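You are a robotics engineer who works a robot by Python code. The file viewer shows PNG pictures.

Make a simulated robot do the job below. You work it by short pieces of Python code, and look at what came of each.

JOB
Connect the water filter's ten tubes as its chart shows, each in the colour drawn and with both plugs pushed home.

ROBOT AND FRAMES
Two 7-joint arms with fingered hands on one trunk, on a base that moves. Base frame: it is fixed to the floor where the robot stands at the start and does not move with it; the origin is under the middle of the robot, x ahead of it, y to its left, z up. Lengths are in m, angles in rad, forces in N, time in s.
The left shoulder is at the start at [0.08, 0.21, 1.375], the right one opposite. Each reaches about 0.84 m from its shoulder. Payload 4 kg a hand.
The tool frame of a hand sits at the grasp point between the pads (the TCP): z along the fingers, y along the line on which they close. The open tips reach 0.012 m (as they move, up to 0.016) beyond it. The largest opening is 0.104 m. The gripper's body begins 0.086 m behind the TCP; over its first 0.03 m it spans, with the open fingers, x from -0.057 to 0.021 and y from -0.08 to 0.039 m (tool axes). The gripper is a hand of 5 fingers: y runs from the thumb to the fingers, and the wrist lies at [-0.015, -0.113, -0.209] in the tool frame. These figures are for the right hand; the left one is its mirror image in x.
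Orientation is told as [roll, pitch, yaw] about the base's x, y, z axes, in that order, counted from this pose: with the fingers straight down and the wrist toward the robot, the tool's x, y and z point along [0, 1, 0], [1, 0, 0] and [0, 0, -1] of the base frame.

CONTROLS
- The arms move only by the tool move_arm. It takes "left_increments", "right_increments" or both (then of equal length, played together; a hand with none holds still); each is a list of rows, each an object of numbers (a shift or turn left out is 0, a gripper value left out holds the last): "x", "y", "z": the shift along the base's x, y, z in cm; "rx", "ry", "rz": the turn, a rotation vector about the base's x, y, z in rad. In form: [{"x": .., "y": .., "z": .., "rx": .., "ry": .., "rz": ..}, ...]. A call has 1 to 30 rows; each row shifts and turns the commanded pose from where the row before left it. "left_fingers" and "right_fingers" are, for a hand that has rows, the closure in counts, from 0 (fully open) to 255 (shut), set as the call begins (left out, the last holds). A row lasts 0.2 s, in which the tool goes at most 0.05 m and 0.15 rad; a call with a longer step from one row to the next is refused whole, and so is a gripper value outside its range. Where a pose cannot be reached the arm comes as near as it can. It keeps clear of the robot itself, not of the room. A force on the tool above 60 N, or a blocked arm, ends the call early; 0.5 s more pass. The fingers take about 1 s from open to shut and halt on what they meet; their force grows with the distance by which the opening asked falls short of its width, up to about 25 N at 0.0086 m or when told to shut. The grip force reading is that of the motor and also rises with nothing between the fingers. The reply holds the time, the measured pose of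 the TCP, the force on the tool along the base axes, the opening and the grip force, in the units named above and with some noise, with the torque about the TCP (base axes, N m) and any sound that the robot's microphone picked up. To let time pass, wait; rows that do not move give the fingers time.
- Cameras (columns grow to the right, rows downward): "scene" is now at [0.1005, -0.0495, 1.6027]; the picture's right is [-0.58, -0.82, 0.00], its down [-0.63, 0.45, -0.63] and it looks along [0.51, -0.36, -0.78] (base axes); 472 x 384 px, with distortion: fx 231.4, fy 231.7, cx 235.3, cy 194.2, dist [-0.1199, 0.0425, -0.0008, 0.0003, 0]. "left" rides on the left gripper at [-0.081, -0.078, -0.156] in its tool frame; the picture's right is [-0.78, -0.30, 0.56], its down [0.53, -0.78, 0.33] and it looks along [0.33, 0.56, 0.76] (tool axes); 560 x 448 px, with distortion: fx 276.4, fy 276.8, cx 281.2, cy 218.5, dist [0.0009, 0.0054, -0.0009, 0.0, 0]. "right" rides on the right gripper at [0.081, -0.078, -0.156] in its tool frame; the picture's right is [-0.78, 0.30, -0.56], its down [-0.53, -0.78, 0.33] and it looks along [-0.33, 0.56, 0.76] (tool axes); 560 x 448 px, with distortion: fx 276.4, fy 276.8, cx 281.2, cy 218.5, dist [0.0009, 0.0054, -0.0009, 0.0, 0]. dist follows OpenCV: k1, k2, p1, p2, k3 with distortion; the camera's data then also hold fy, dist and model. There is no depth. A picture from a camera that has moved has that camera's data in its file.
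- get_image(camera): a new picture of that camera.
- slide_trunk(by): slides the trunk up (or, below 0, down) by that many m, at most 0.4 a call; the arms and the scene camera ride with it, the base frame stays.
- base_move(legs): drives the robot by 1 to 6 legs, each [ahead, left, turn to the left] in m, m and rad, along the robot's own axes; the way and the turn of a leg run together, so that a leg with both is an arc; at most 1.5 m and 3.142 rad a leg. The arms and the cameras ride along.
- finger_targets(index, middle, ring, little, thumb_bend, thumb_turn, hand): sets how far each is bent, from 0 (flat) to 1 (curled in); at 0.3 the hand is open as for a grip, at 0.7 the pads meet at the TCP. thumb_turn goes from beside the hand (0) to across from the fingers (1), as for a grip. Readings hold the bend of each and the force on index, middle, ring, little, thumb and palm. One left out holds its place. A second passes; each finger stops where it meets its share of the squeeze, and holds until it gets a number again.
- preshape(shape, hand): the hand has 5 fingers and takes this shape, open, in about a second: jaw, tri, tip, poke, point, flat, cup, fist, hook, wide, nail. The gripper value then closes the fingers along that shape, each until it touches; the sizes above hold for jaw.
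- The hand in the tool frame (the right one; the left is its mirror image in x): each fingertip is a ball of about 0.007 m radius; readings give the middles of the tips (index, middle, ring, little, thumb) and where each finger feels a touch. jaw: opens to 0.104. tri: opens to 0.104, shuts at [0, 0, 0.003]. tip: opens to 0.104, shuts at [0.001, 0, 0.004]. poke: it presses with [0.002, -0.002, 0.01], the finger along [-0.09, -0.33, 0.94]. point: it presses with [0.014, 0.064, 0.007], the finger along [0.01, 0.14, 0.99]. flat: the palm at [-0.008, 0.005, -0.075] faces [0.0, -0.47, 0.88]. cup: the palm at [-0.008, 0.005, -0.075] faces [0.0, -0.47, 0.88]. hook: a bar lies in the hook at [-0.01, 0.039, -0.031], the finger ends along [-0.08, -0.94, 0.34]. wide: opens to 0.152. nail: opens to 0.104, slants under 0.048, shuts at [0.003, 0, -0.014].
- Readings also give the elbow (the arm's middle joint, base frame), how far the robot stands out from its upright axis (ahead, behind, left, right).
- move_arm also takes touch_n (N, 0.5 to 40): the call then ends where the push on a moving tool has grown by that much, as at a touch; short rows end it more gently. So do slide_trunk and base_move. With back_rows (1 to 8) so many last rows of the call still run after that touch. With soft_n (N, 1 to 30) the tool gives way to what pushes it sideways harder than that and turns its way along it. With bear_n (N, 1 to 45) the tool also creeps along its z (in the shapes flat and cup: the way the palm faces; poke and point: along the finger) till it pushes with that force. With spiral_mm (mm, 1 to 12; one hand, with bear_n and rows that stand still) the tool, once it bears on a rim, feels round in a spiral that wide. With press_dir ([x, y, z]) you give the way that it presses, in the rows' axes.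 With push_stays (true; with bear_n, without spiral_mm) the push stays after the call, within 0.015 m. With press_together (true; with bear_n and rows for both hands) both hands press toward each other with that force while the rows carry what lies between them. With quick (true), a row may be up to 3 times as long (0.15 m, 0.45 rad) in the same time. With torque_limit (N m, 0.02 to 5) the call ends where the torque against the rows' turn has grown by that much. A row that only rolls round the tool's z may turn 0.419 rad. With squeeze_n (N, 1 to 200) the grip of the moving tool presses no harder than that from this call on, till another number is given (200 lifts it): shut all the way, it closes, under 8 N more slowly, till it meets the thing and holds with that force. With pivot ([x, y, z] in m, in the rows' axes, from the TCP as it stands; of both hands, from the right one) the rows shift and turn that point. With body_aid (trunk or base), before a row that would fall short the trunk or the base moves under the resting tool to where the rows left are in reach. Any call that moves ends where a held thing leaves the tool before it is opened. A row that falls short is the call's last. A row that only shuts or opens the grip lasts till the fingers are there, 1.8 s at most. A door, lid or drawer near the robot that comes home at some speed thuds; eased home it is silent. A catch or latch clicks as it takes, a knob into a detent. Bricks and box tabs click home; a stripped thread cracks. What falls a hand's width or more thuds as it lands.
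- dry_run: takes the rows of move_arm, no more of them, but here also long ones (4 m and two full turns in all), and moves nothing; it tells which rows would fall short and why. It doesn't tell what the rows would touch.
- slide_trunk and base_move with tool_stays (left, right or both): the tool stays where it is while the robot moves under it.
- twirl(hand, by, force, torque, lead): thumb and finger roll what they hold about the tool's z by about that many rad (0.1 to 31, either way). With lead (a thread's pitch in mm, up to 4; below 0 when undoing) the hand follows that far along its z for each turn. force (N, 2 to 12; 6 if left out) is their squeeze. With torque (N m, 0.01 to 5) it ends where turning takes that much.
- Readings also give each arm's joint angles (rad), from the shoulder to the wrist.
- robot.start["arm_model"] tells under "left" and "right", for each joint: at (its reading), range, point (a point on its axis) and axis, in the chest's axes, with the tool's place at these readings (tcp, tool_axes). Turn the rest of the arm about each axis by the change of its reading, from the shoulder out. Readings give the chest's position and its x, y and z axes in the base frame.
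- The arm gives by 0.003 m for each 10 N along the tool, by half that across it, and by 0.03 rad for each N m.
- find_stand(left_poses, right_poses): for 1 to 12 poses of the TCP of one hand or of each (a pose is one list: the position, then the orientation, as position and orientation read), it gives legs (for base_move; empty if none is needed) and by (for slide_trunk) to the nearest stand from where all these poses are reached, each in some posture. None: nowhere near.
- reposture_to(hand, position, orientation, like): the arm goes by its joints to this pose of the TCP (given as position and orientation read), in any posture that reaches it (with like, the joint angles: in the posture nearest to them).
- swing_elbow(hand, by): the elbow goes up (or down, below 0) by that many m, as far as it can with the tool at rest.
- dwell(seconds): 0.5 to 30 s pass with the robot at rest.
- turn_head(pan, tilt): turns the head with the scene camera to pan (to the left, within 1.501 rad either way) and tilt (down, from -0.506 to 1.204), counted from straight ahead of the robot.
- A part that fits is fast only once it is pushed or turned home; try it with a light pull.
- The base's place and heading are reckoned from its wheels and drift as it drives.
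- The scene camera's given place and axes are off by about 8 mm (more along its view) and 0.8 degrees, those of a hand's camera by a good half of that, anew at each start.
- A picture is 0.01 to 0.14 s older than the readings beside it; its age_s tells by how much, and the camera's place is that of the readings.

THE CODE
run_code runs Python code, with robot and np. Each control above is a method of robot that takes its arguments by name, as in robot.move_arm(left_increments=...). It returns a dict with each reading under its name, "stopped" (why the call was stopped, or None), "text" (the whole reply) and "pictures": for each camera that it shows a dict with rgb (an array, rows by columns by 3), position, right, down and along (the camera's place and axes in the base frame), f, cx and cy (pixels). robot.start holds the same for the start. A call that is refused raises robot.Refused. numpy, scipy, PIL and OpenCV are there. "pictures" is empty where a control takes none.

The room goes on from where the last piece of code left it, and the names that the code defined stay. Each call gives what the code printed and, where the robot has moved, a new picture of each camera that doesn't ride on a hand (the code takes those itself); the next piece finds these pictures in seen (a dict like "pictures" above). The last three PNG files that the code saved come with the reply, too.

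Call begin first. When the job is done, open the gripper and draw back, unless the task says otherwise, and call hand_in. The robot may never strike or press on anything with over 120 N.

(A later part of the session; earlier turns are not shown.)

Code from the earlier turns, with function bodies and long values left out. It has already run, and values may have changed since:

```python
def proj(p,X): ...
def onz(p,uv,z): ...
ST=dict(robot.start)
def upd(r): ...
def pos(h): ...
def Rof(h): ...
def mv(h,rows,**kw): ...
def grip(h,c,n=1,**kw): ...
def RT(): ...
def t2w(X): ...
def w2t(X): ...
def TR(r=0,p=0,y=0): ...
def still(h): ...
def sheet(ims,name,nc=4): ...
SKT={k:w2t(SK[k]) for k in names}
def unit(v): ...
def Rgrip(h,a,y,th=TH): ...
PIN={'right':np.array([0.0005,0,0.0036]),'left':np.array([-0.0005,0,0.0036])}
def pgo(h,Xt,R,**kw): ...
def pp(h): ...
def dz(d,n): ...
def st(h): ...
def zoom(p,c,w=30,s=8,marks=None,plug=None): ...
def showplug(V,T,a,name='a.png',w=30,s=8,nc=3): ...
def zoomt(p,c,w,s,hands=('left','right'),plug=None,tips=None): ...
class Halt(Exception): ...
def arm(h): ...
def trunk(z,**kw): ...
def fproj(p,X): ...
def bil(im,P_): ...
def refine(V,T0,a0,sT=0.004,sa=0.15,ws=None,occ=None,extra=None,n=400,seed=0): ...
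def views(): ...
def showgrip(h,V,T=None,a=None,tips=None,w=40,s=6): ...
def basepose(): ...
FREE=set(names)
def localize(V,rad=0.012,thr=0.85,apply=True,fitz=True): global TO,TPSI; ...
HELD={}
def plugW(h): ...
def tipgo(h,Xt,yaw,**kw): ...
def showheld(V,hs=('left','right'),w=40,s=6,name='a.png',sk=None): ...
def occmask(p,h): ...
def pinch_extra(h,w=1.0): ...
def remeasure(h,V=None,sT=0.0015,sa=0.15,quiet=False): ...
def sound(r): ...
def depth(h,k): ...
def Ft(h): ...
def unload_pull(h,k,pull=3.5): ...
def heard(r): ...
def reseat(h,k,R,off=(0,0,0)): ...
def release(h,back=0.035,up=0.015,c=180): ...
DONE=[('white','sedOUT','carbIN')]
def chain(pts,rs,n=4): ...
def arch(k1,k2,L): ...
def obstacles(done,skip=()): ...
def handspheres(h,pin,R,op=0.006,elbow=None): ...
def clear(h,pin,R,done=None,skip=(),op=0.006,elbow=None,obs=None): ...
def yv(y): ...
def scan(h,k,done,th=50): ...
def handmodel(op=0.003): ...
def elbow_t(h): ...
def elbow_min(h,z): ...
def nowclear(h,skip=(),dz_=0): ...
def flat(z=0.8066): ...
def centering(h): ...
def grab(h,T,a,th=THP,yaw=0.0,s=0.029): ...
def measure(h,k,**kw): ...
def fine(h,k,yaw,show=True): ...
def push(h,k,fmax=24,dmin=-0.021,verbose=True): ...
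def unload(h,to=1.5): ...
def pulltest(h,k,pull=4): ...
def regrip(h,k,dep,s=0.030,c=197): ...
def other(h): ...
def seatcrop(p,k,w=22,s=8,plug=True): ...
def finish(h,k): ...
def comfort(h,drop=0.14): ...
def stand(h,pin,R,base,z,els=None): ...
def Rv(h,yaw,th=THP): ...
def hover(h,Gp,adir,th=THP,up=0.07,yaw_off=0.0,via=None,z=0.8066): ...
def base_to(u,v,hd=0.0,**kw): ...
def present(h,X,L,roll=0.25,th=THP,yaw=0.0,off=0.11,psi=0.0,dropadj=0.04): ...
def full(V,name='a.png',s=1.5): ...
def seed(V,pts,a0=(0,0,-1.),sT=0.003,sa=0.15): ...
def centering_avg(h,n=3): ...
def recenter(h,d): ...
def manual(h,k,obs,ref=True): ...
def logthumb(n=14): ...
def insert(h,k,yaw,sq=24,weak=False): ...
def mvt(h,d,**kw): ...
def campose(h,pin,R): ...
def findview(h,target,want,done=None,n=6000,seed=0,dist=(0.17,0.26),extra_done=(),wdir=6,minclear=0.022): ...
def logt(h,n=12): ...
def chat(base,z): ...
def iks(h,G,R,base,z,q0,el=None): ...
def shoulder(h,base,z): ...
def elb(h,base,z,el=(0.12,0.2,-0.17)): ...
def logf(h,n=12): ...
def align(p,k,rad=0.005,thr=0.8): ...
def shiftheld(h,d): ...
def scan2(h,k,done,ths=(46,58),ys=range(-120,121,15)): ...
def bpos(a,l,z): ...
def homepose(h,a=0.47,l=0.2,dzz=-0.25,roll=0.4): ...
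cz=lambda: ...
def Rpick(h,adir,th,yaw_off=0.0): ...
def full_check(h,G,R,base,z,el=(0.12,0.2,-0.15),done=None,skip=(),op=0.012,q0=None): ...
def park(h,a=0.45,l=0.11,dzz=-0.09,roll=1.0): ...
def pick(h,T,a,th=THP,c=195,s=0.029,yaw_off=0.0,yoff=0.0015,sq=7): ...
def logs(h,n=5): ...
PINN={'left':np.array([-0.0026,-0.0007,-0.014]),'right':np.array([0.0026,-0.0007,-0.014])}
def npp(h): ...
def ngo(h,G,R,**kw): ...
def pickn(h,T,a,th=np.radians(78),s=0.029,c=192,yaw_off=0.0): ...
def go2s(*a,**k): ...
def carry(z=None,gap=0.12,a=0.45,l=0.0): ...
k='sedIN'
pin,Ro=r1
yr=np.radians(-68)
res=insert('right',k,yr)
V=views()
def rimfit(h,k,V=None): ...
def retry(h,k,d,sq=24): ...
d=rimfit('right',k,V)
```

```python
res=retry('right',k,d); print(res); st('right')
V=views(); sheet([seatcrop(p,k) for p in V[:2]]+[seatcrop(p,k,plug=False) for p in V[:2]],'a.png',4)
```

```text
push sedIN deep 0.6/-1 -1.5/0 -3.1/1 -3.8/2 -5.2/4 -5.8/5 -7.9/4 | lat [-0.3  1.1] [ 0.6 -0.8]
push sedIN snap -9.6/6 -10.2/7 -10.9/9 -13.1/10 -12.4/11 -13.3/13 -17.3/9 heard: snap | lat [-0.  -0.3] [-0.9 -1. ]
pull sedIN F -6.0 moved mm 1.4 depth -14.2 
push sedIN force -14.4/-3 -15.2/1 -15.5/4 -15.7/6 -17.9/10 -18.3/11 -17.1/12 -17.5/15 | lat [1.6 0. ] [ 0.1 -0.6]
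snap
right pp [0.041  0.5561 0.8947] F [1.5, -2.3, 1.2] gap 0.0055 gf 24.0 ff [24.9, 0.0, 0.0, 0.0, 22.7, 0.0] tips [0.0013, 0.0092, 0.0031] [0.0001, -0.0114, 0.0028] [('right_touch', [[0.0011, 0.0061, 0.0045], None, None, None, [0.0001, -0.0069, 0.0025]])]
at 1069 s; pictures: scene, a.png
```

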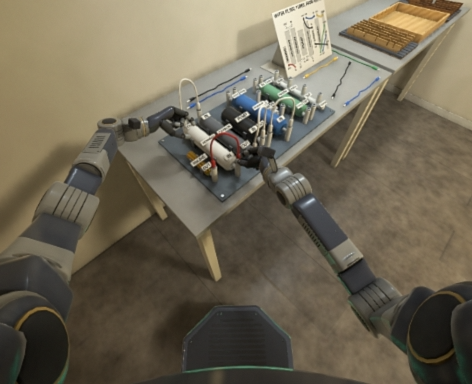

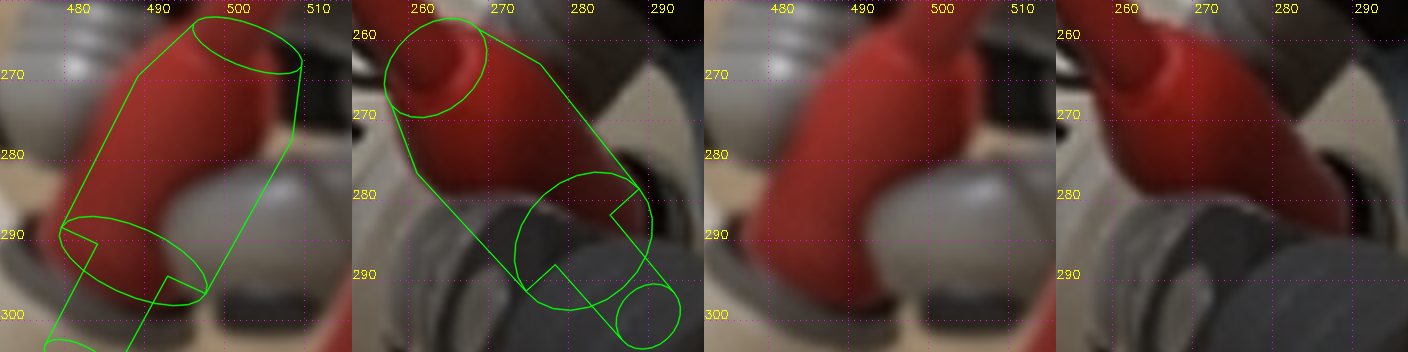

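```python
release('right',back=0.05,up=0.02); FREE.discard(k); DONE.append(('red','mainsOUT','sedIN'))
pgo('right',pp('right')+[-0.06,0,0.04],Rof('right'),step=0.025); still('right'); V=views(); full(V)
pgo('left',pp('left')+[-0.02,0.04,0.10],Rof('left'),step=0.03)
trunk(1.42); arm('left'); arm('right')
Y=('yellow','minTANK','TANK'); B1=('blue','memP','minIN'); K1=('black','memW','limIN'); K2=('black','limOUT','DRAIN'); B2=('blue','minTAP','TAP'); G1=('green','minFR','FRIDGE')
D=list(DONE)
for tb in (Y,B1,K1,K2,B2,G1):
    print(tb); scan2('left',tb[1],D,ths=(44,54),ys=range(-90,121,15)); scan2('right',tb[2],D,ths=(44,54),ys=range(-120,91,15)); D.append(tb)
```

```text
left q [ 0.714  1.07  -1.037  0.915  2.056 -1.005 -0.574] sh [-0.1859  1.0713  1.4181] el [0.0726 1.0792 1.2647] wr [0.2724 0.8567 1.2959]
right q [ 1.407  0.328 -1.593  1.878  0.539 -0.698  1.042] sh [-0.4721  0.764   1.4187] el [-0.5428  0.6941  1.1349] wr [-0.2867  0.5738  1.2366]
('yellow', 'minTANK', 'TANK')
left minTANK 44 -90:11 -75:12 -60:14 -45:17 -30:21 -15:19 0:16 15:17 30:19 45:19 60:16 75:14 90:13 105:13 120:16
left minTANK 54 -90:11 -75:12 -60:13 -45:16 -30:19 -15:12 0:9 15:10 30:12 45:14 60:8(cur/filter) 75:4(cur/filter) 90:5(cur/filter) 105:6(cur/filter) 120:14
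right TANK 44 -120:10 -105:9 -90:10 -75:18 -60:32 -45:39 -30:27 -15:12 0:-2(cur/chart) 15:-14(pal/chart) 30:-18(pal/chart) 45:-26(pal/chart) 60:-34(wri/chart) 75:-45(wri/chart) 90:-15(wri/chart)
right TANK 54 -120:0(cur/FRIDGE) -105:-1(cur/FRIDGE) -90:2(cur/FRIDGE) -75:10 -60:26 -45:31 -30:22 -15:7(cur/chart) 0:-7(cur/chart) 15:-18(pal/chart) 30:-19(pal/chart) 45:-31(wri/chart) 60:-50(wri/chart) 75:-12(wri/chart) 90:-13(cam/chart)
('blue', 'memP', 'minIN')
left memP 44 -90:11 -75:12 -60:14 -45:-4(wri/a.sedOUT) -30:-20(wri/a.sedOUT) -15:18 0:16 15:17 30:19 45:19 60:11 75:8(cur/filter) 90:8(cur/filter) 105:10 120:6(wri/a.minTANK)
left memP 54 -90:11 -75:12 -60:13 -45:-4(wri/a.sedOUT) -30:-55(wri/a.sedOUT) -15:-3(wri/a.sedOUT) 0:9 15:10 30:12 45:9 60:0(cur/filter) 75:-4(cur/filter) 90:-3(cur/filter) 105:-2(cur/filter) 120:6(cur/filter)
right minIN 44 -120:9 -105:4(ind/p.minTANK) -90:-2(ind/p.minTANK) -75:-5(ind/p.minTANK) -60:-9(ind/a.minTANK) -45:-6(ind/a.minTANK) -30:-6(cur/a.minTANK) -15:-3(cur/a.minTANK) 0:-17(wri/a.minTANK) 15:-34(wri/a.minTANK) 30:-7(wri/a.minTANK) 45:-7(thu/a.minTANK) 60:-26(wri/chart) 75:-5(thu/p.minTANK) 90:0(thu/p.minTANK)
right minIN 54 -120:9 -105:5(ind/p.minTANK) -90:-1(ind/p.minTANK) -75:-6(ind/p.minTANK) -60:-8(ind/p.minTANK) -45:-6(cur/p.minTANK) -30:-9(cur/p.minTANK) -15:-7(cur/p.minTANK) 0:-23(wri/a.minTANK) 15:-25(wri/a.minTANK) 30:0(thu/p.minTANK) 45:-36(wri/chart) 60:-28(wri/chart) 75:-5(thu/p.minTANK) 90:1(thu/p.minTANK)
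('black', 'memW', 'limIN')
left memW 44 -90:-2(ind/p.memP) -75:5(ind/p.memP) -60:9 -45:-17(wri/a.sedOUT) -30:-39(wri/a.sedOUT) -15:0(wri/a.sedOUT) 0:25 15:24 30:19 45:14 60:9 75:5(thu/p.memP) 90:0(thu/p.memP) 105:-5(thu/p.memP) 120:-8(thu/a.memP)
left memW 54 -90:-1(ind/p.memP) -75:6(ind/p.memP) -60:9 -45:-5(wri/a.sedOUT) -30:-56(wri/a.sedOUT) -15:-16(wri/a.sedOUT) 0:16 15:24 30:19 45:14 60:9 75:5(thu/p.memP) 90:1(thu/p.memP) 105:-5(thu/p.memP) 120:-10(thu/p.memP)
right limIN 44 -120:24 -105:26 -90:-7(wri/a.pumpOUT) -75:-8(wri/a.pumpOUT) -60:20 -45:17 -30:17 -15:16 0:17 15:6(cur/a.minTANK) 30:-6(pal/a.memP) 45:-23(wri/a.minTANK) 60:-36(wri/a.minTANK) 75:-21(wri/a.memP) 90:-12(thu/a.memP)
right limIN 54 -120:16 -105:-1(wri/a.pumpOUT) -90:-33(wri/a.pumpOUT) -75:-27(wri/a.pumpOUT) -60:9 -45:6(cur/filter) -30:5(cur/filter) -15:5(cur/filter) 0:5(cur/filter) 15:3(cur/p.minTANK) 30:-10(cur/p.minIN) 45:-40(wri/a.minTANK) 60:-25(wri/a.minTANK) 75:-22(thu/a.memP) 90:-5(thu/a.memP)
('black', 'limOUT', 'DRAIN')
left limOUT 44 -90:-4(wri/a.memW) -75:14 -60:24 -45:16 -30:1(wri/a.carbOUT) -15:-24(wri/a.carbOUT) 0:-40(wri/a.pumpOUT) 15:-32(wri/a.pumpOUT) 30:-27(wri/a.pumpOUT) 45:-10(pal/a.pumpOUT) 60:3(pal/a.pumpOUT) 75:9 90:30 105:32 120:25
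left limOUT 54 -90:-21(wri/a.memW) -75:7(cur/p.limIN) -60:15 -45:6(cur/filter) -30:1(cur/filter) -15:-52(wri/a.carbOUT) 0:-34(wri/a.pumpOUT) 15:-8(wri/a.pumpOUT) 30:-29(wri/a.pumpOUT) 45:-19(pal/a.pumpOUT) 60:-2(pal/a.pumpOUT) 75:5(cur/p.memIN) 90:22 105:24 120:15
right DRAIN 44 -120:45 -105:47 -90:50 -75:54 -60:58 -45:54 -30:51 -15:48 0:44 15:43 30:36 45:22 60:10 75:9 90:10
right DRAIN 54 -120:36 -105:40 -90:47 -75:53 -60:58 -45:55 -30:51 -15:48 0:44 15:42 30:31 45:16 60:0(cur/TAP) 75:-1(cur/TAP) 90:2(cur/TAP)
('blue', 'minTAP', 'TAP')
left minTAP 44 -90:4(wri/a.limOUT) -75:-21(wri/a.limOUT) -60:-30(wri/a.limOUT) -45:-21(wri/a.pumpOUT) -30:-30(wri/a.pumpOUT) -15:6(wri/a.pumpOUT) 0:17 15:17 30:19 45:19 60:16 75:14 90:13 105:13 120:15
left minTAP 54 -90:-18(wri/a.memW) -75:-9(wri/a.limOUT) -60:-31(wri/a.limOUT) -45:-18(wri/a.pumpOUT) -30:-44(wri/a.pumpOUT) -15:-13(wri/a.pumpOUT) 0:9 15:10 30:12 45:16 60:15 75:13 90:13 105:13 120:16
right TAP 44 -120:-9(wri/a.limOUT) -105:-20(pal/a.limOUT) -90:-19(pal/a.limOUT) -75:-17(thu/a.limOUT) -60:-17(thu/a.limOUT) -45:-1(thu/a.limOUT) -30:14 -15:26 0:37 15:43 30:36 45:22 60:10 75:9 90:10
right TAP 54 -120:-7(pal/a.limOUT) -105:-18(pal/a.limOUT) -90:-16(pal/a.limOUT) -75:-13(thu/a.limOUT) -60:-16(thu/a.limOUT) -45:0(thu/a.limOUT) -30:14 -15:28 0:37 15:42 30:32 45:16 60:0(cur/FRIDGE) 75:-1(cur/FRIDGE) 90:2(cur/FRIDGE)
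('green', 'minFR', 'FRIDGE')
left minFR 44 -90:-19(thu/a.limOUT) -75:-23(wri/a.limOUT) -60:-17(pal/a.limOUT) -45:-24(wri/a.pumpOUT) -30:-42(wri/a.pumpOUT) -15:-17(wri/a.pumpOUT) 0:4(pal/a.pumpOUT) 15:17 30:18 45:13 60:9 75:5(thu/p.minTAP) 90:-1(thu/p.minTAP) 105:-5(thu/p.minTAP) 120:-8(thu/a.minTAP)
left minFR 54 -90:-10(thu/a.limOUT) -75:-18(thu/a.limOUT) -60:-17(pal/a.limOUT) -45:-20(wri/a.pumpOUT) -30:-39(wri/a.pumpOUT) -15:-33(wri/a.pumpOUT) 0:-7(wri/a.pumpOUT) 15:10 30:16 45:13 60:9 75:5(thu/p.minTAP) 90:0(thu/p.minTAP) 105:-6(thu/p.minTAP) 120:-10(thu/p.minTAP)
right FRIDGE 44 -120:-9(wri/a.limOUT) -105:-41(wri/a.limOUT) -90:-39(wri/a.limOUT) -75:-40(wri/a.limOUT) -60:-18(thu/a.minTAP) -45:0(thu/a.minTAP) -30:14 -15:27 0:37 15:31 30:25 45:14 60:-3(cur/p.TANK) 75:-17(pal/a.minTANK) 90:-33(wri/chart)
right FRIDGE 54 -120:-33(wri/a.limOUT) -105:-31(wri/a.limOUT) -90:-30(wri/a.minTAP) -75:-31(wri/a.limOUT) -60:-18(thu/a.minTAP) -45:0(thu/a.minTAP) -30:14 -15:27 0:37 15:31 30:24 45:14 60:-3(cur/p.TANK) 75:-36(wri/chart) 90:-50(wri/chart)
at 1078 s; pictures: scene, a.png
```

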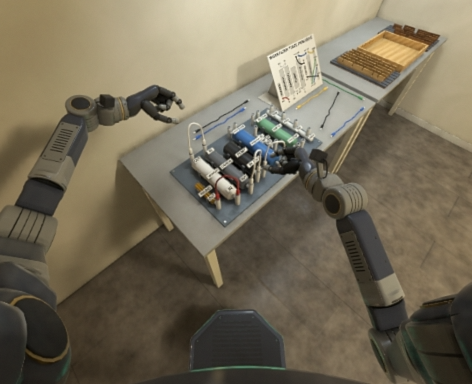

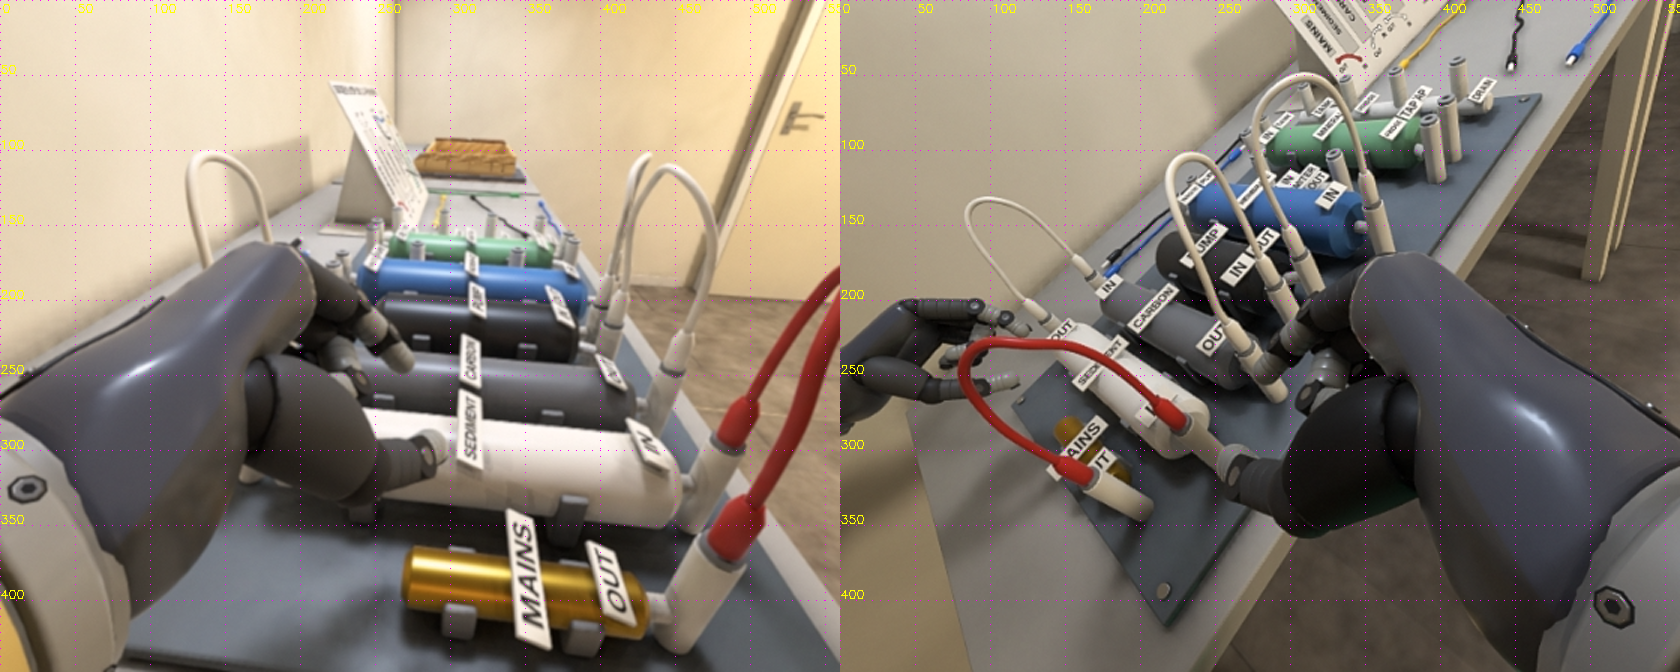

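```python
def home(h,**k):
    G,R=homepose(h,**k); pgo(h,G,R,step=0.035,rstep=0.1); comfort(h,0.14)
base_to(-0.5,0.95,-0.75)
home('left'); park('right'); comfort('right',0.16); arm('left'); arm('right')
for th in (60,68,76):
    R=Rpick('left',[0,1,0],np.radians(th)); G=w2t(t2w([0.462,0.433,0.8075])-R@PINN['left']+R@PIN['left']); print(th); full_check('left',G,R,(-0.06,0.05,0),1.28)
```

```text
base [-0.501  0.949 -0.75 ]
left q [ 1.347  1.216 -1.59   2.002  1.101 -0.962  0.81 ] sh [-0.296   1.0469  1.4179] el [-0.0744  1.2214  1.3137] wr [-0.0389  0.9262  1.359 ]
right q [ 1.218  0.977 -1.107  2.093  1.433 -1.11   0.983] sh [-0.5825  0.7398  1.4183] el [-0.6935  0.522   1.2433] wr [-0.4578  0.5054  1.4293]
60
left [-0.06  0.05  0.  ] 1.28 [ 1.09  1.01 -2.04  1.33  0.08 -0.9   0.93] e0.000 m0.52 el [0.13 0.5  1.13] wr [0.35 0.35 0.99] (0.005, 'cam', 'memP')
68
left [-0.06  0.05  0.  ] 1.28 [ 1.14  1.03 -2.02  1.33  0.21 -0.76  0.87] e0.000 m0.54 el [0.12 0.51 1.13] wr [0.35 0.38 1.  ] (0.02, 'cam', 'memW')
76
left [-0.06  0.05  0.  ] 1.28 [ 1.19  1.05 -2.    1.31  0.39 -0.63  0.77] e0.000 m0.57 el [0.1  0.51 1.14] wr [0.35 0.4  1.  ] (0.019, 'curl', 'table')
at 1085 s; pictures: scene
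```

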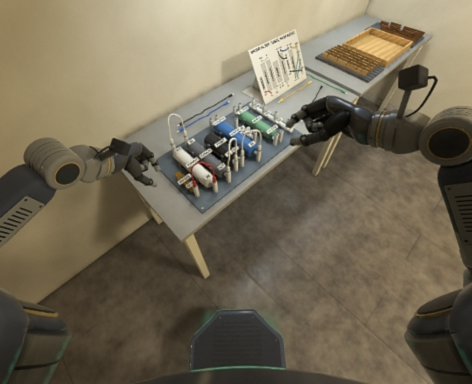

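```python
base_to(-0.5,0.95,0.0); base_to(-0.45,0.05,0.0); base_to(-0.06,0.05,0.0)
upd(robot.preshape(shape='nail',hand='left')); grip('left',197,1,squeeze_n=5)
V=views(); localize(V,rad=0.02); print(basepose(),pp('left'),pp('right'))
comfort('left',0.08); trunk(1.29); THR=np.radians(73)
V,T,a=hover('left',[0.462,0.433],[0.0,1,0],th=THR,up=0.055,via=([0.44,0.39,0.98],Rpick('left',[0.0,1,0],np.radians(80))))
full(V,'b.png')
```

```text
base [-0.5    0.947  0.005]
base [-0.454  0.041 -0.008]
base [-0.054  0.054  0.004]
loc n 11 d [ 0.0081 -0.0103 -0.0014  0.0093] med 0.26 max 0.68 TOz -0.0007
(np.float64(-0.06660555470836567), np.float64(0.06470556168780356), np.float64(-0.005062352711487167)) [0.3998 0.2623 1.1695] [ 0.3775 -0.0488  1.3284]
clear (0.037, 'curl', 'table')
left q [ 1.187  1.115 -1.92   1.491  0.403 -0.843  0.764] sh [0.0131 0.2737 1.2915] el [0.0995 0.5325 1.1652] wr [0.3448 0.3862 1.0711]
now (0.036, 'curl', 'table')
refine [0.4625 0.4625 0.8066] [ 0.0059  1.     -0.0002] [np.float64(0.52)]
at 1105 s; pictures: scene, a.png, b.png
```

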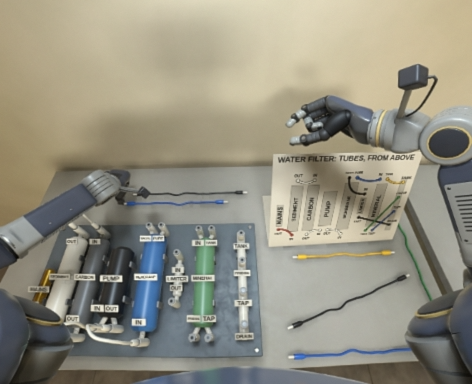

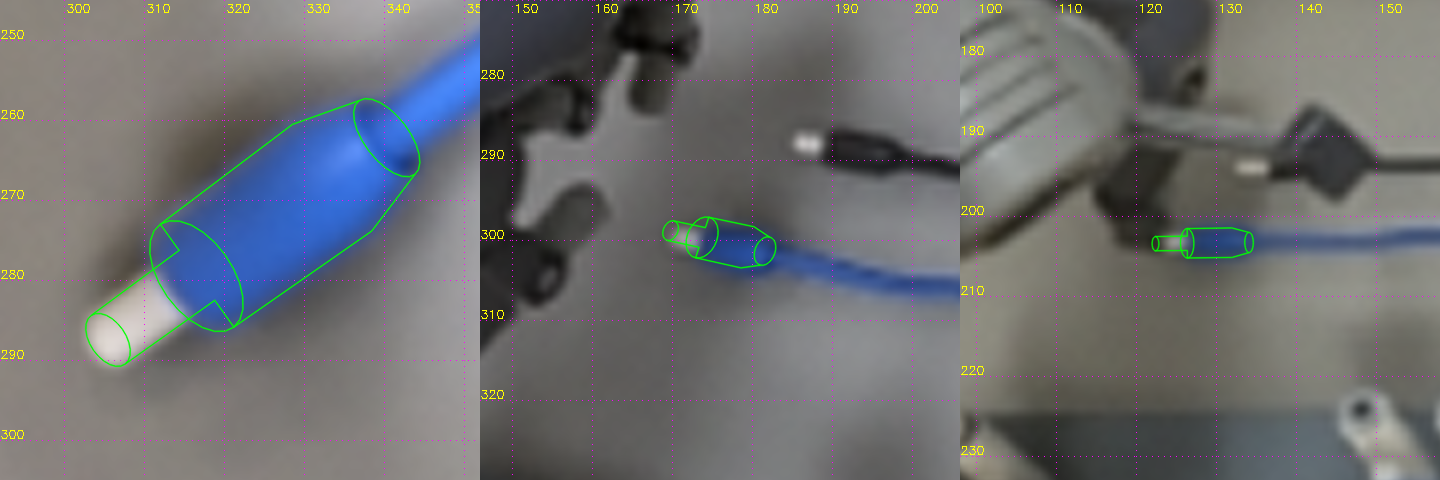

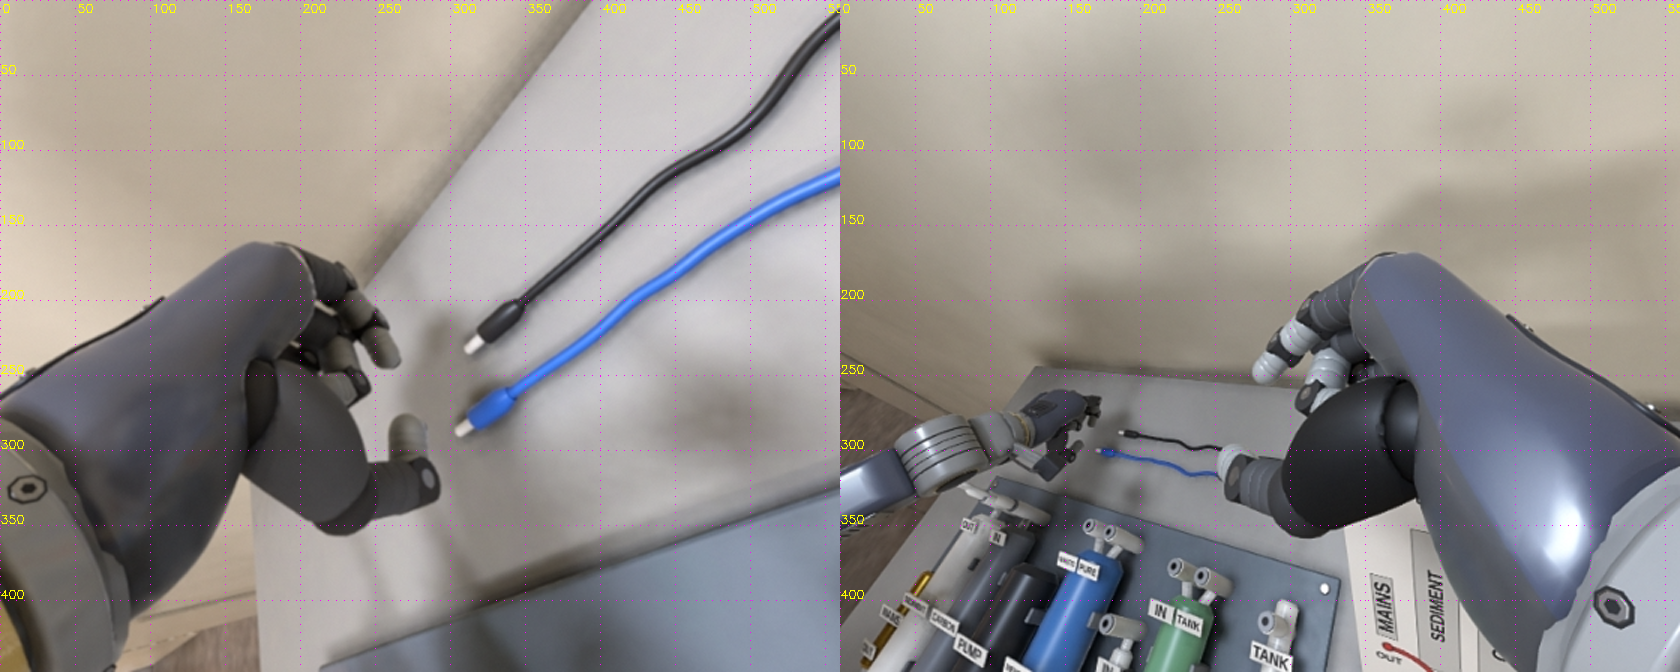

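```python
print('black tip',w2t(onz(V[0],(312,233),0.8066)))
h='left'; pickn(h,T,a,th=THR,s=0.028,c=197); logs(h,5)
V=views(); C=t2w(npp(h)); sheet([zoomt(p,proj(p,C)[0],45,7,hands=(h,)) for p in V[:2]],'a.png',2)
```

```text
black tip [0.5006 0.432  0.8073]
clear (0.019, 'curl', 'table')
STOPPED stopped in row 16 (left hand): the force on the tool changed by as much as was asked; the commanded pose now lies on the row's line, as far along as the tool got
touch z 0.8089919622917152
left pp [0.4632 0.4417 0.7926] F [-1.9, -0.3, 2.7] gap 0.0081 gf 4.4 ff [9.6, 0.1, 0.0, 0.0, 6.5, 0.0] tips [-0.0028, 0.0098, -0.0145] [-0.0032, -0.014, -0.0147] [('left_touch', [[-0.0039, 0.0066, -0.0103], None, None, None, [-0.0029, -0.0081, -0.0155]])]
left pp [0.4646 0.4418 0.8056] F [-1.0, -0.3, -0.1] gap 0.0072 gf 3.3 ff [3.1, 0.0, 0.1, 0.0, 3.0, 0.0] tips [-0.0024, 0.0101, -0.0131] [-0.0017, -0.0138, -0.0146] [('left_touch', [[-0.003, 0.0042, -0.0128], None, None, None, [-0.0027, -0.0074, -0.0142]])]
left fi [3.1 3.1 3.  3.1 3.2] ft [3.  2.9 3.  2.9 3.1] c [-1.6  0.7]
at 1116 s; pictures: scene, a.png
```

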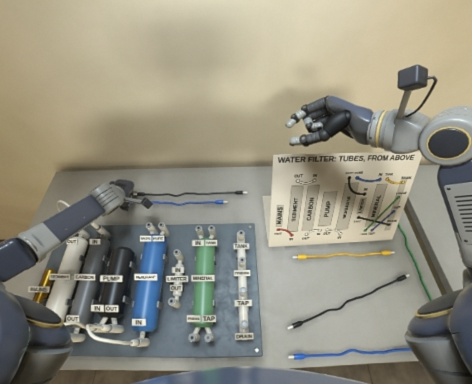

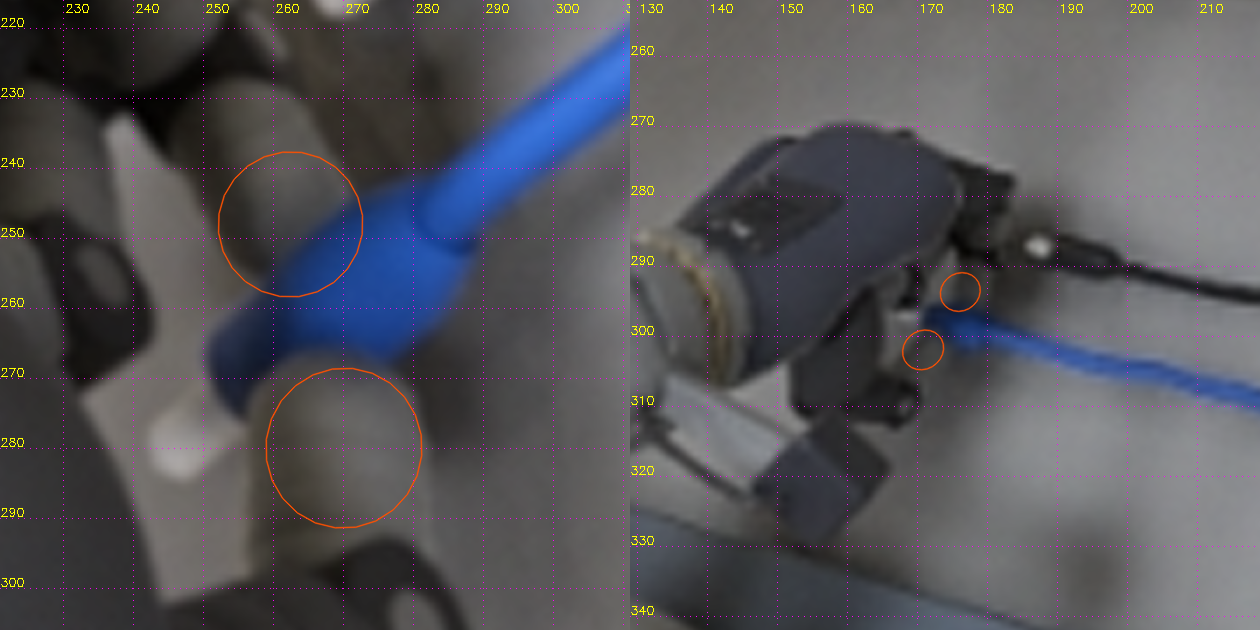

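```python
grip(h,255,1,squeeze_n=8); logs(h,3)
R=Rof(h)
ngo(h,[0.46,0.41,0.90],R,step=0.025); ngo(h,[0.45,0.33,1.0],R,step=0.025); logs(h,2)
trunk(1.455); 
ngo(h,[0.40,0.29,1.30],TR(0.0,-0.25,0),step=0.02,rstep=0.05); logs(h,3); arm(h); upd(robot.dwell(seconds=1.5))
V=views(); full(V)
```

```text
left fi [3.4 3.4 3.3] ft [3.3 3.3 3.4] c [0.5 0.5]
left fi [4.  3.9] ft [3.8 3.8] c [ 0.7 -0.3]
left fi [3.2 3.2 3.2] ft [3.3 3.3 3.3] c [-0.4 -0.5]
left q [ 1.25   1.325 -1.415  2.229  0.74  -1.307  0.955] sh [0.0137 0.2735 1.4568] el [0.0885 0.5545 1.3805] wr [0.2396 0.308  1.463 ]
at 1128 s; pictures: scene, a.png
```

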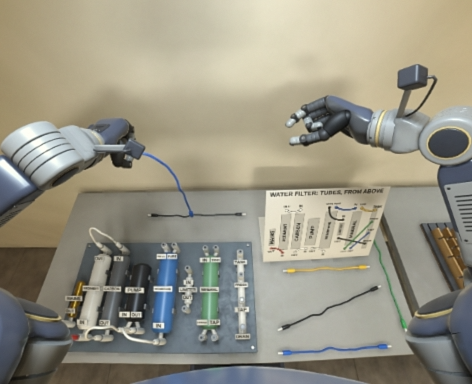

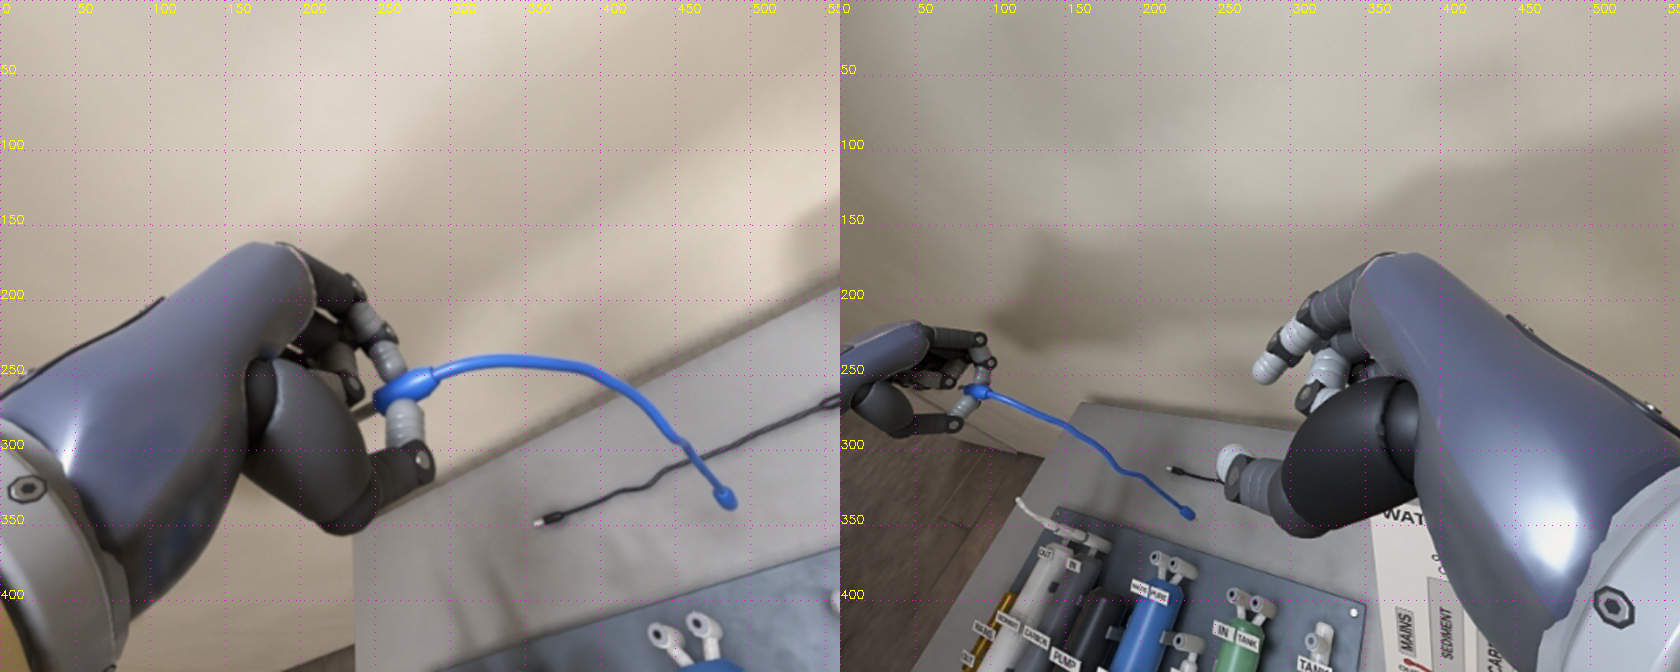

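```python
def approach(h,T,a,th,yaw=0.0,drop=0.2,back=0.06):
    grip(h,165,1,squeeze_n=4)
    R=Rv(h,yaw,th); b=unit((R[:,2]@RT())*[1,1,0]); G=w2t(T-a*0.029)
    pgo(h,G-b*back+[0,0,0.012],R,step=0.035,rstep=0.1); comfort(h,drop); upd(robot.dwell(seconds=0.8)); arm(h)
    V=views(); T,a=refine(V,T,a,sT=0.005,sa=0.1,n=700); showplug(V,T,a,w=30,s=6); return V,T,a
T,a=seed(V,{0:(484,332),1:(231,342),2:(191,214)},sT=0.004)
TH46=np.radians(46)
print(clear('right',w2t(T-a*0.029),Rv('right',0,TH46)))
V,T,a=approach('right',T,a,TH46)
```

```text
[0.3927 0.2002 1.0145] [0.0011 0.     0.0011]
refine [0.3937 0.2024 0.986 ] [ 0.0174  0.0377 -0.9991] [np.float64(0.57), np.float64(0.51), np.float64(0.38)]
(0.117, 'palm', 'chart')
right q [ 0.614  0.794 -1.96   1.48  -0.112 -0.435  2.115] sh [ 0.0101 -0.1458  1.4575] el [ 0.1775 -0.2888  1.2528] wr [ 0.2784 -0.0192  1.1658]
refine [0.3979 0.2171 0.9756] [ 0.0076  0.0327 -0.9994] [np.float64(0.57), np.float64(0.52), np.float64(0.4)]
at 1139 s; pictures: scene, a.png
```

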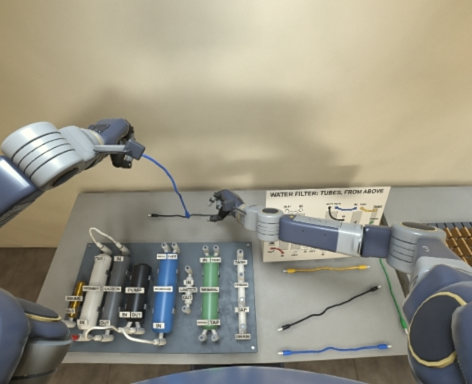

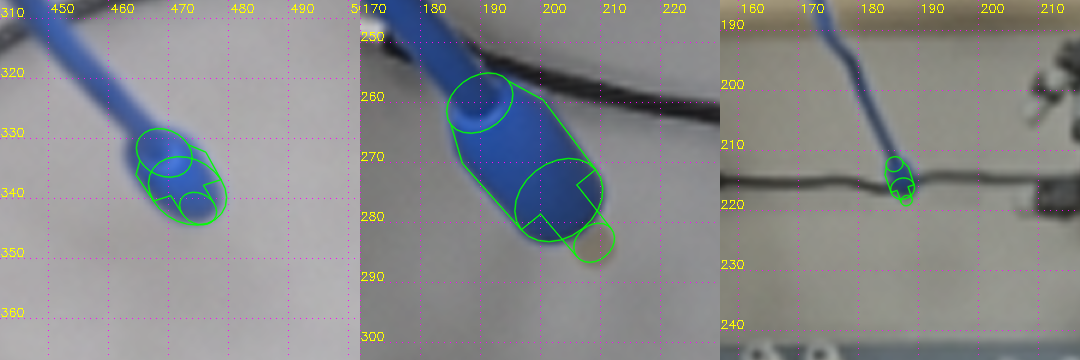

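```python
def grab2(h,T,a,th,yaw=0.0,s=0.029,vel=None,lead=2.3,sq=6):
    R=Rgrip(h,a@RT(),yv(yaw),th); b=unit((R[:,2]@RT())*[1,1,0]); yo=(R[:,1]@RT())*0.0015
    t0=ST['time_s']; T0=T.copy(); v0=np.zeros(3) if vel is None else RT()@np.array(vel)
    G=w2t(T+v0*3-a*s)+yo
    pgo(h,G-b*0.03+[0,0,0.003],R,step=0.02); pgo(h,G,R,step=0.012); grip(h,182,1,squeeze_n=4)
    V4=views(); t1=ST['time_s']; T,a=refine(V4,T+v0*(t1-t0),a,n=250,sT=0.003,sa=0.08); ims=showgrip(h,V4,T,a)
    G=w2t(T+v0*lead-a*s)+yo; print('adj',G-pp(h),'seen drift',np.round((T-T0)@RT()/(t1-t0)*1000,1))
    if np.linalg.norm(G-pp(h))>0.012: sheet(ims,'a.png',3); raise Halt('big adj')
    pgo(h,G,R,step=0.006)
    grip(h,255,1,squeeze_n=4); print('closed after',round(ST['time_s']-t1,1),'s')
    HELD[h]=((T+v0*lead-pos(h))@Rof(h),a@Rof(h)); grip(h,255,1,squeeze_n=sq); logs(h,5)
    V5=views(); ims+=showgrip(h,V5); sheet(ims,'a.png',3)
    return V5
V=grab2('right',T,a,TH46,vel=[0.0002,0.0011,-0.0006]); arm('right')
```

```text
refine [0.402  0.2234 0.9718] [ 0.0181  0.0515 -0.9985] [np.float64(0.54), np.float64(0.53), np.float64(0.41)]
adj [ 0.0028  0.0069 -0.0027] seen drift [ 0.6  0.9 -0.6]
closed after 3.9 s
right fi [3.2 3.  3.1 3.1 3.1] ft [3.  2.9 2.9 2.9 2.9] c [-1.6 -2.4]
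right q [ 0.232  0.642 -1.641  1.187 -0.236 -0.396  2.159] sh [ 0.0104 -0.1453  1.4581] el [ 0.1811 -0.2079  1.2187] wr [0.2874 0.0594 1.131 ]
at 1152 s; pictures: scene, a.png
```

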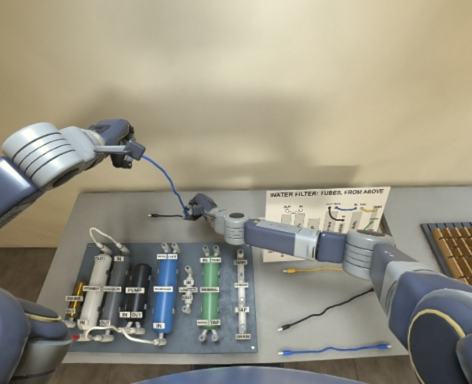

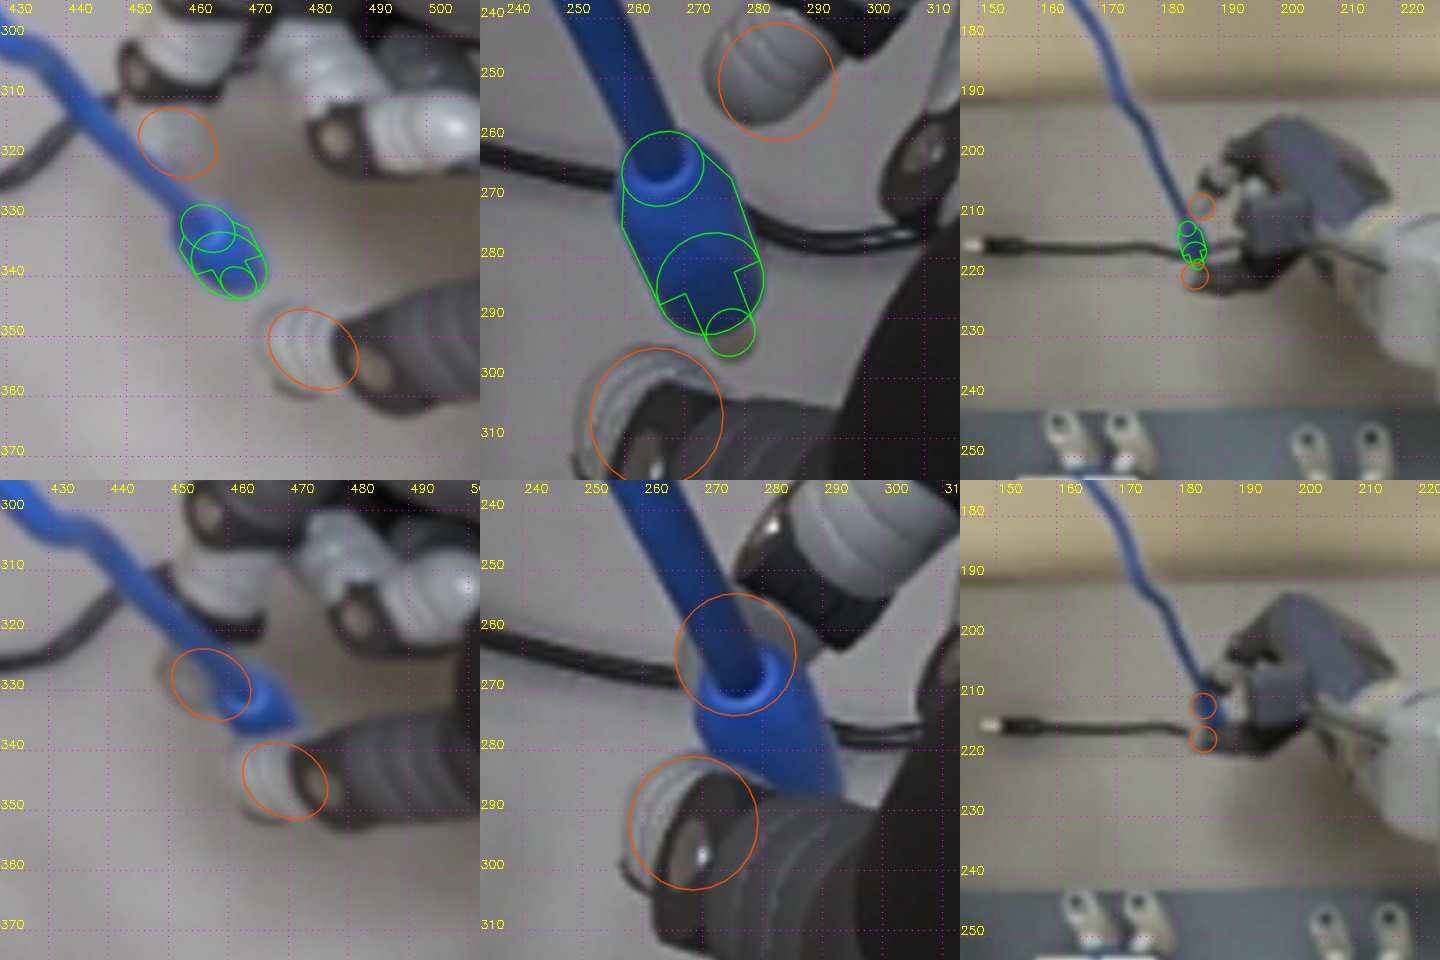

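```python
def regrab(h,th,s=0.029,sq=6,c=190,bias=(0,0,0)):
    T,a=plugW(h); R=Rof(h); yo=(R[:,1]@RT())*0.0015
    grip(h,c,1,squeeze_n=4); upd(robot.dwell(seconds=1.2))
    V4=views(); T,a=refine(V4,T,a,n=300,sT=0.003,sa=0.06); ims=showgrip(h,V4,T,a)
    G=w2t(T-a*s)+yo+bias; print('adj',G-pp(h))
    if np.linalg.norm(G-pp(h))>0.012: sheet(ims,'a.png',3); raise Halt('big adj')
    pgo(h,G,R,step=0.006); grip(h,255,1,squeeze_n=4)
    HELD[h]=((T+RT()@np.array(bias)-pos(h))@Rof(h),a@Rof(h)); grip(h,255,1,squeeze_n=sq); logs(h,5)
    V5=views(); ims+=showgrip(h,V5); sheet(ims,'a.png',3); return V5
V=regrab('right',TH46,bias=(0,0.0007,0))
```

```text
refine [0.4046 0.2259 0.968 ] [ 0.064   0.0414 -0.9971] [np.float64(0.51), np.float64(0.5), np.float64(0.35)]
adj [ 0.0011 -0.0002 -0.0029]
right fi [6.6 6.5 6.6 6.6 6.6] ft [6.5 6.5 6.5 6.5 6.5] c [ 0.1 -0.5]
at 1159 s; pictures: scene, a.png
```

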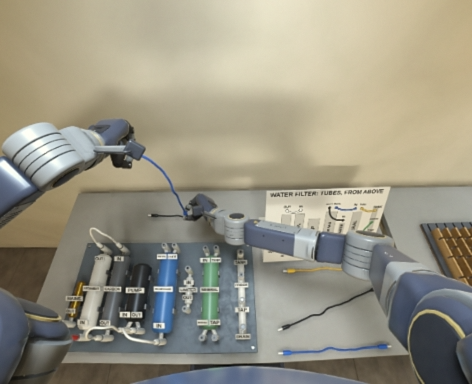

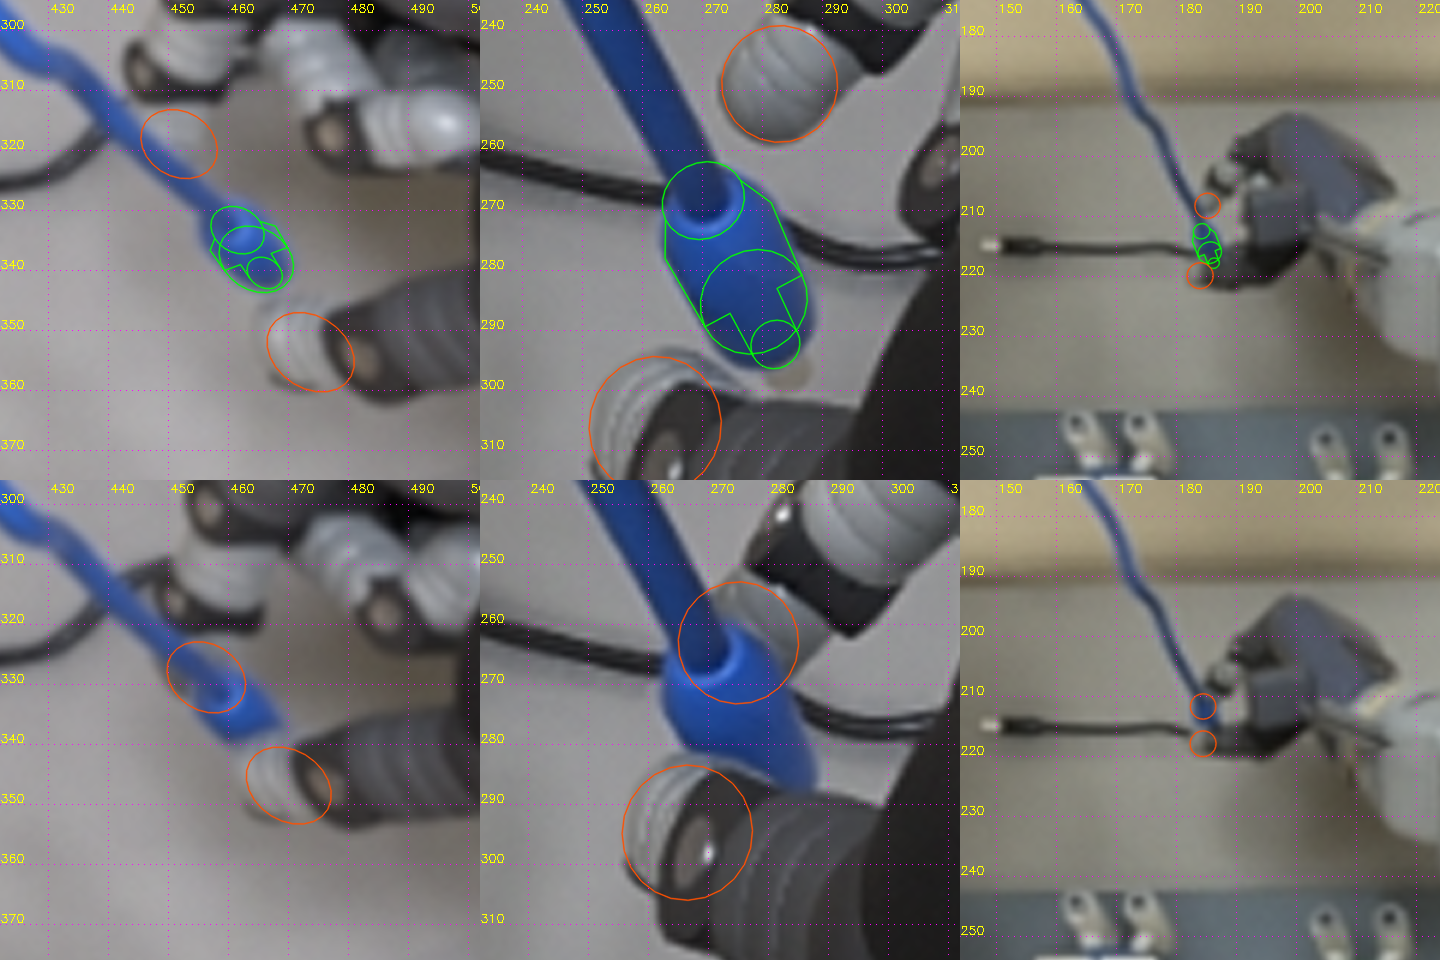

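```python
def swap(h,mid_h,mid_o,X,Gd,th,psi=0.0,roll=0.22):
    "h becomes the holder at X; the other hand lowers its plug to Gd and lets go"
    o=other(h); s=1 if h=='left' else -1
    def both(ph,Rh,po,Ro):
        if h=='left': go2s(ph,Rh,po,Ro,step=0.025,rstep=0.08)
        else: go2s(po,Ro,ph,Rh,step=0.025,rstep=0.08)
    both(mid_h,TR(-s*0.45,0,psi),mid_o,TR(s*0.3,0,psi)); comfort(h,0.12)
    both(X,TR(s*roll,0,psi),Gd,Rv(o,psi,th)); arm(h); arm(o); logs(h,2)
    grip(o,150,2,squeeze_n=4); b=unit((Rof(o)[:,2]@RT())*[1,1,0])
    pgo(o,np.array(Gd)-b*0.07+[0,0,-0.02],Rof(o),step=0.02); upd(robot.preshape(shape='tip',hand=o)); grip(o,165,1,squeeze_n=4)
    comfort(o,0.21); upd(robot.dwell(seconds=1.5)); logs(h,2); arm(o); return views()
V=swap('right',[0.40,0.10,1.18],[0.40,0.32,1.23],[0.39,0.03,1.31],[0.39,0.17,1.07],TH46); full(V)
```

```text
right q [ 0.229  1.737 -1.464  1.794  1.087 -1.801  1.395] sh [ 0.0101 -0.1462  1.4583] el [ 0.2935 -0.2346  1.5058] wr [0.2731 0.065  1.5213]
left q [ 1.527  0.654 -1.913  1.696  1.168 -0.593  0.361] sh [0.013  0.2739 1.4575] el [0.0038 0.462  1.2232] wr [0.2757 0.3345 1.2085]
right fi [6. 6.] ft [6.  6.1] c [ 0.4 -1.2]
right fi [6.4 6.3] ft [6.3 6.4] c [-0.8  0.9]
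left q [ 1.62   0.721 -1.885  1.567  1.531 -0.642 -0.023] sh [0.0131 0.2739 1.458 ] el [-0.0144  0.4752  1.2364] wr [0.2742 0.4051 1.1893]
at 1173 s; pictures: scene, a.png
```

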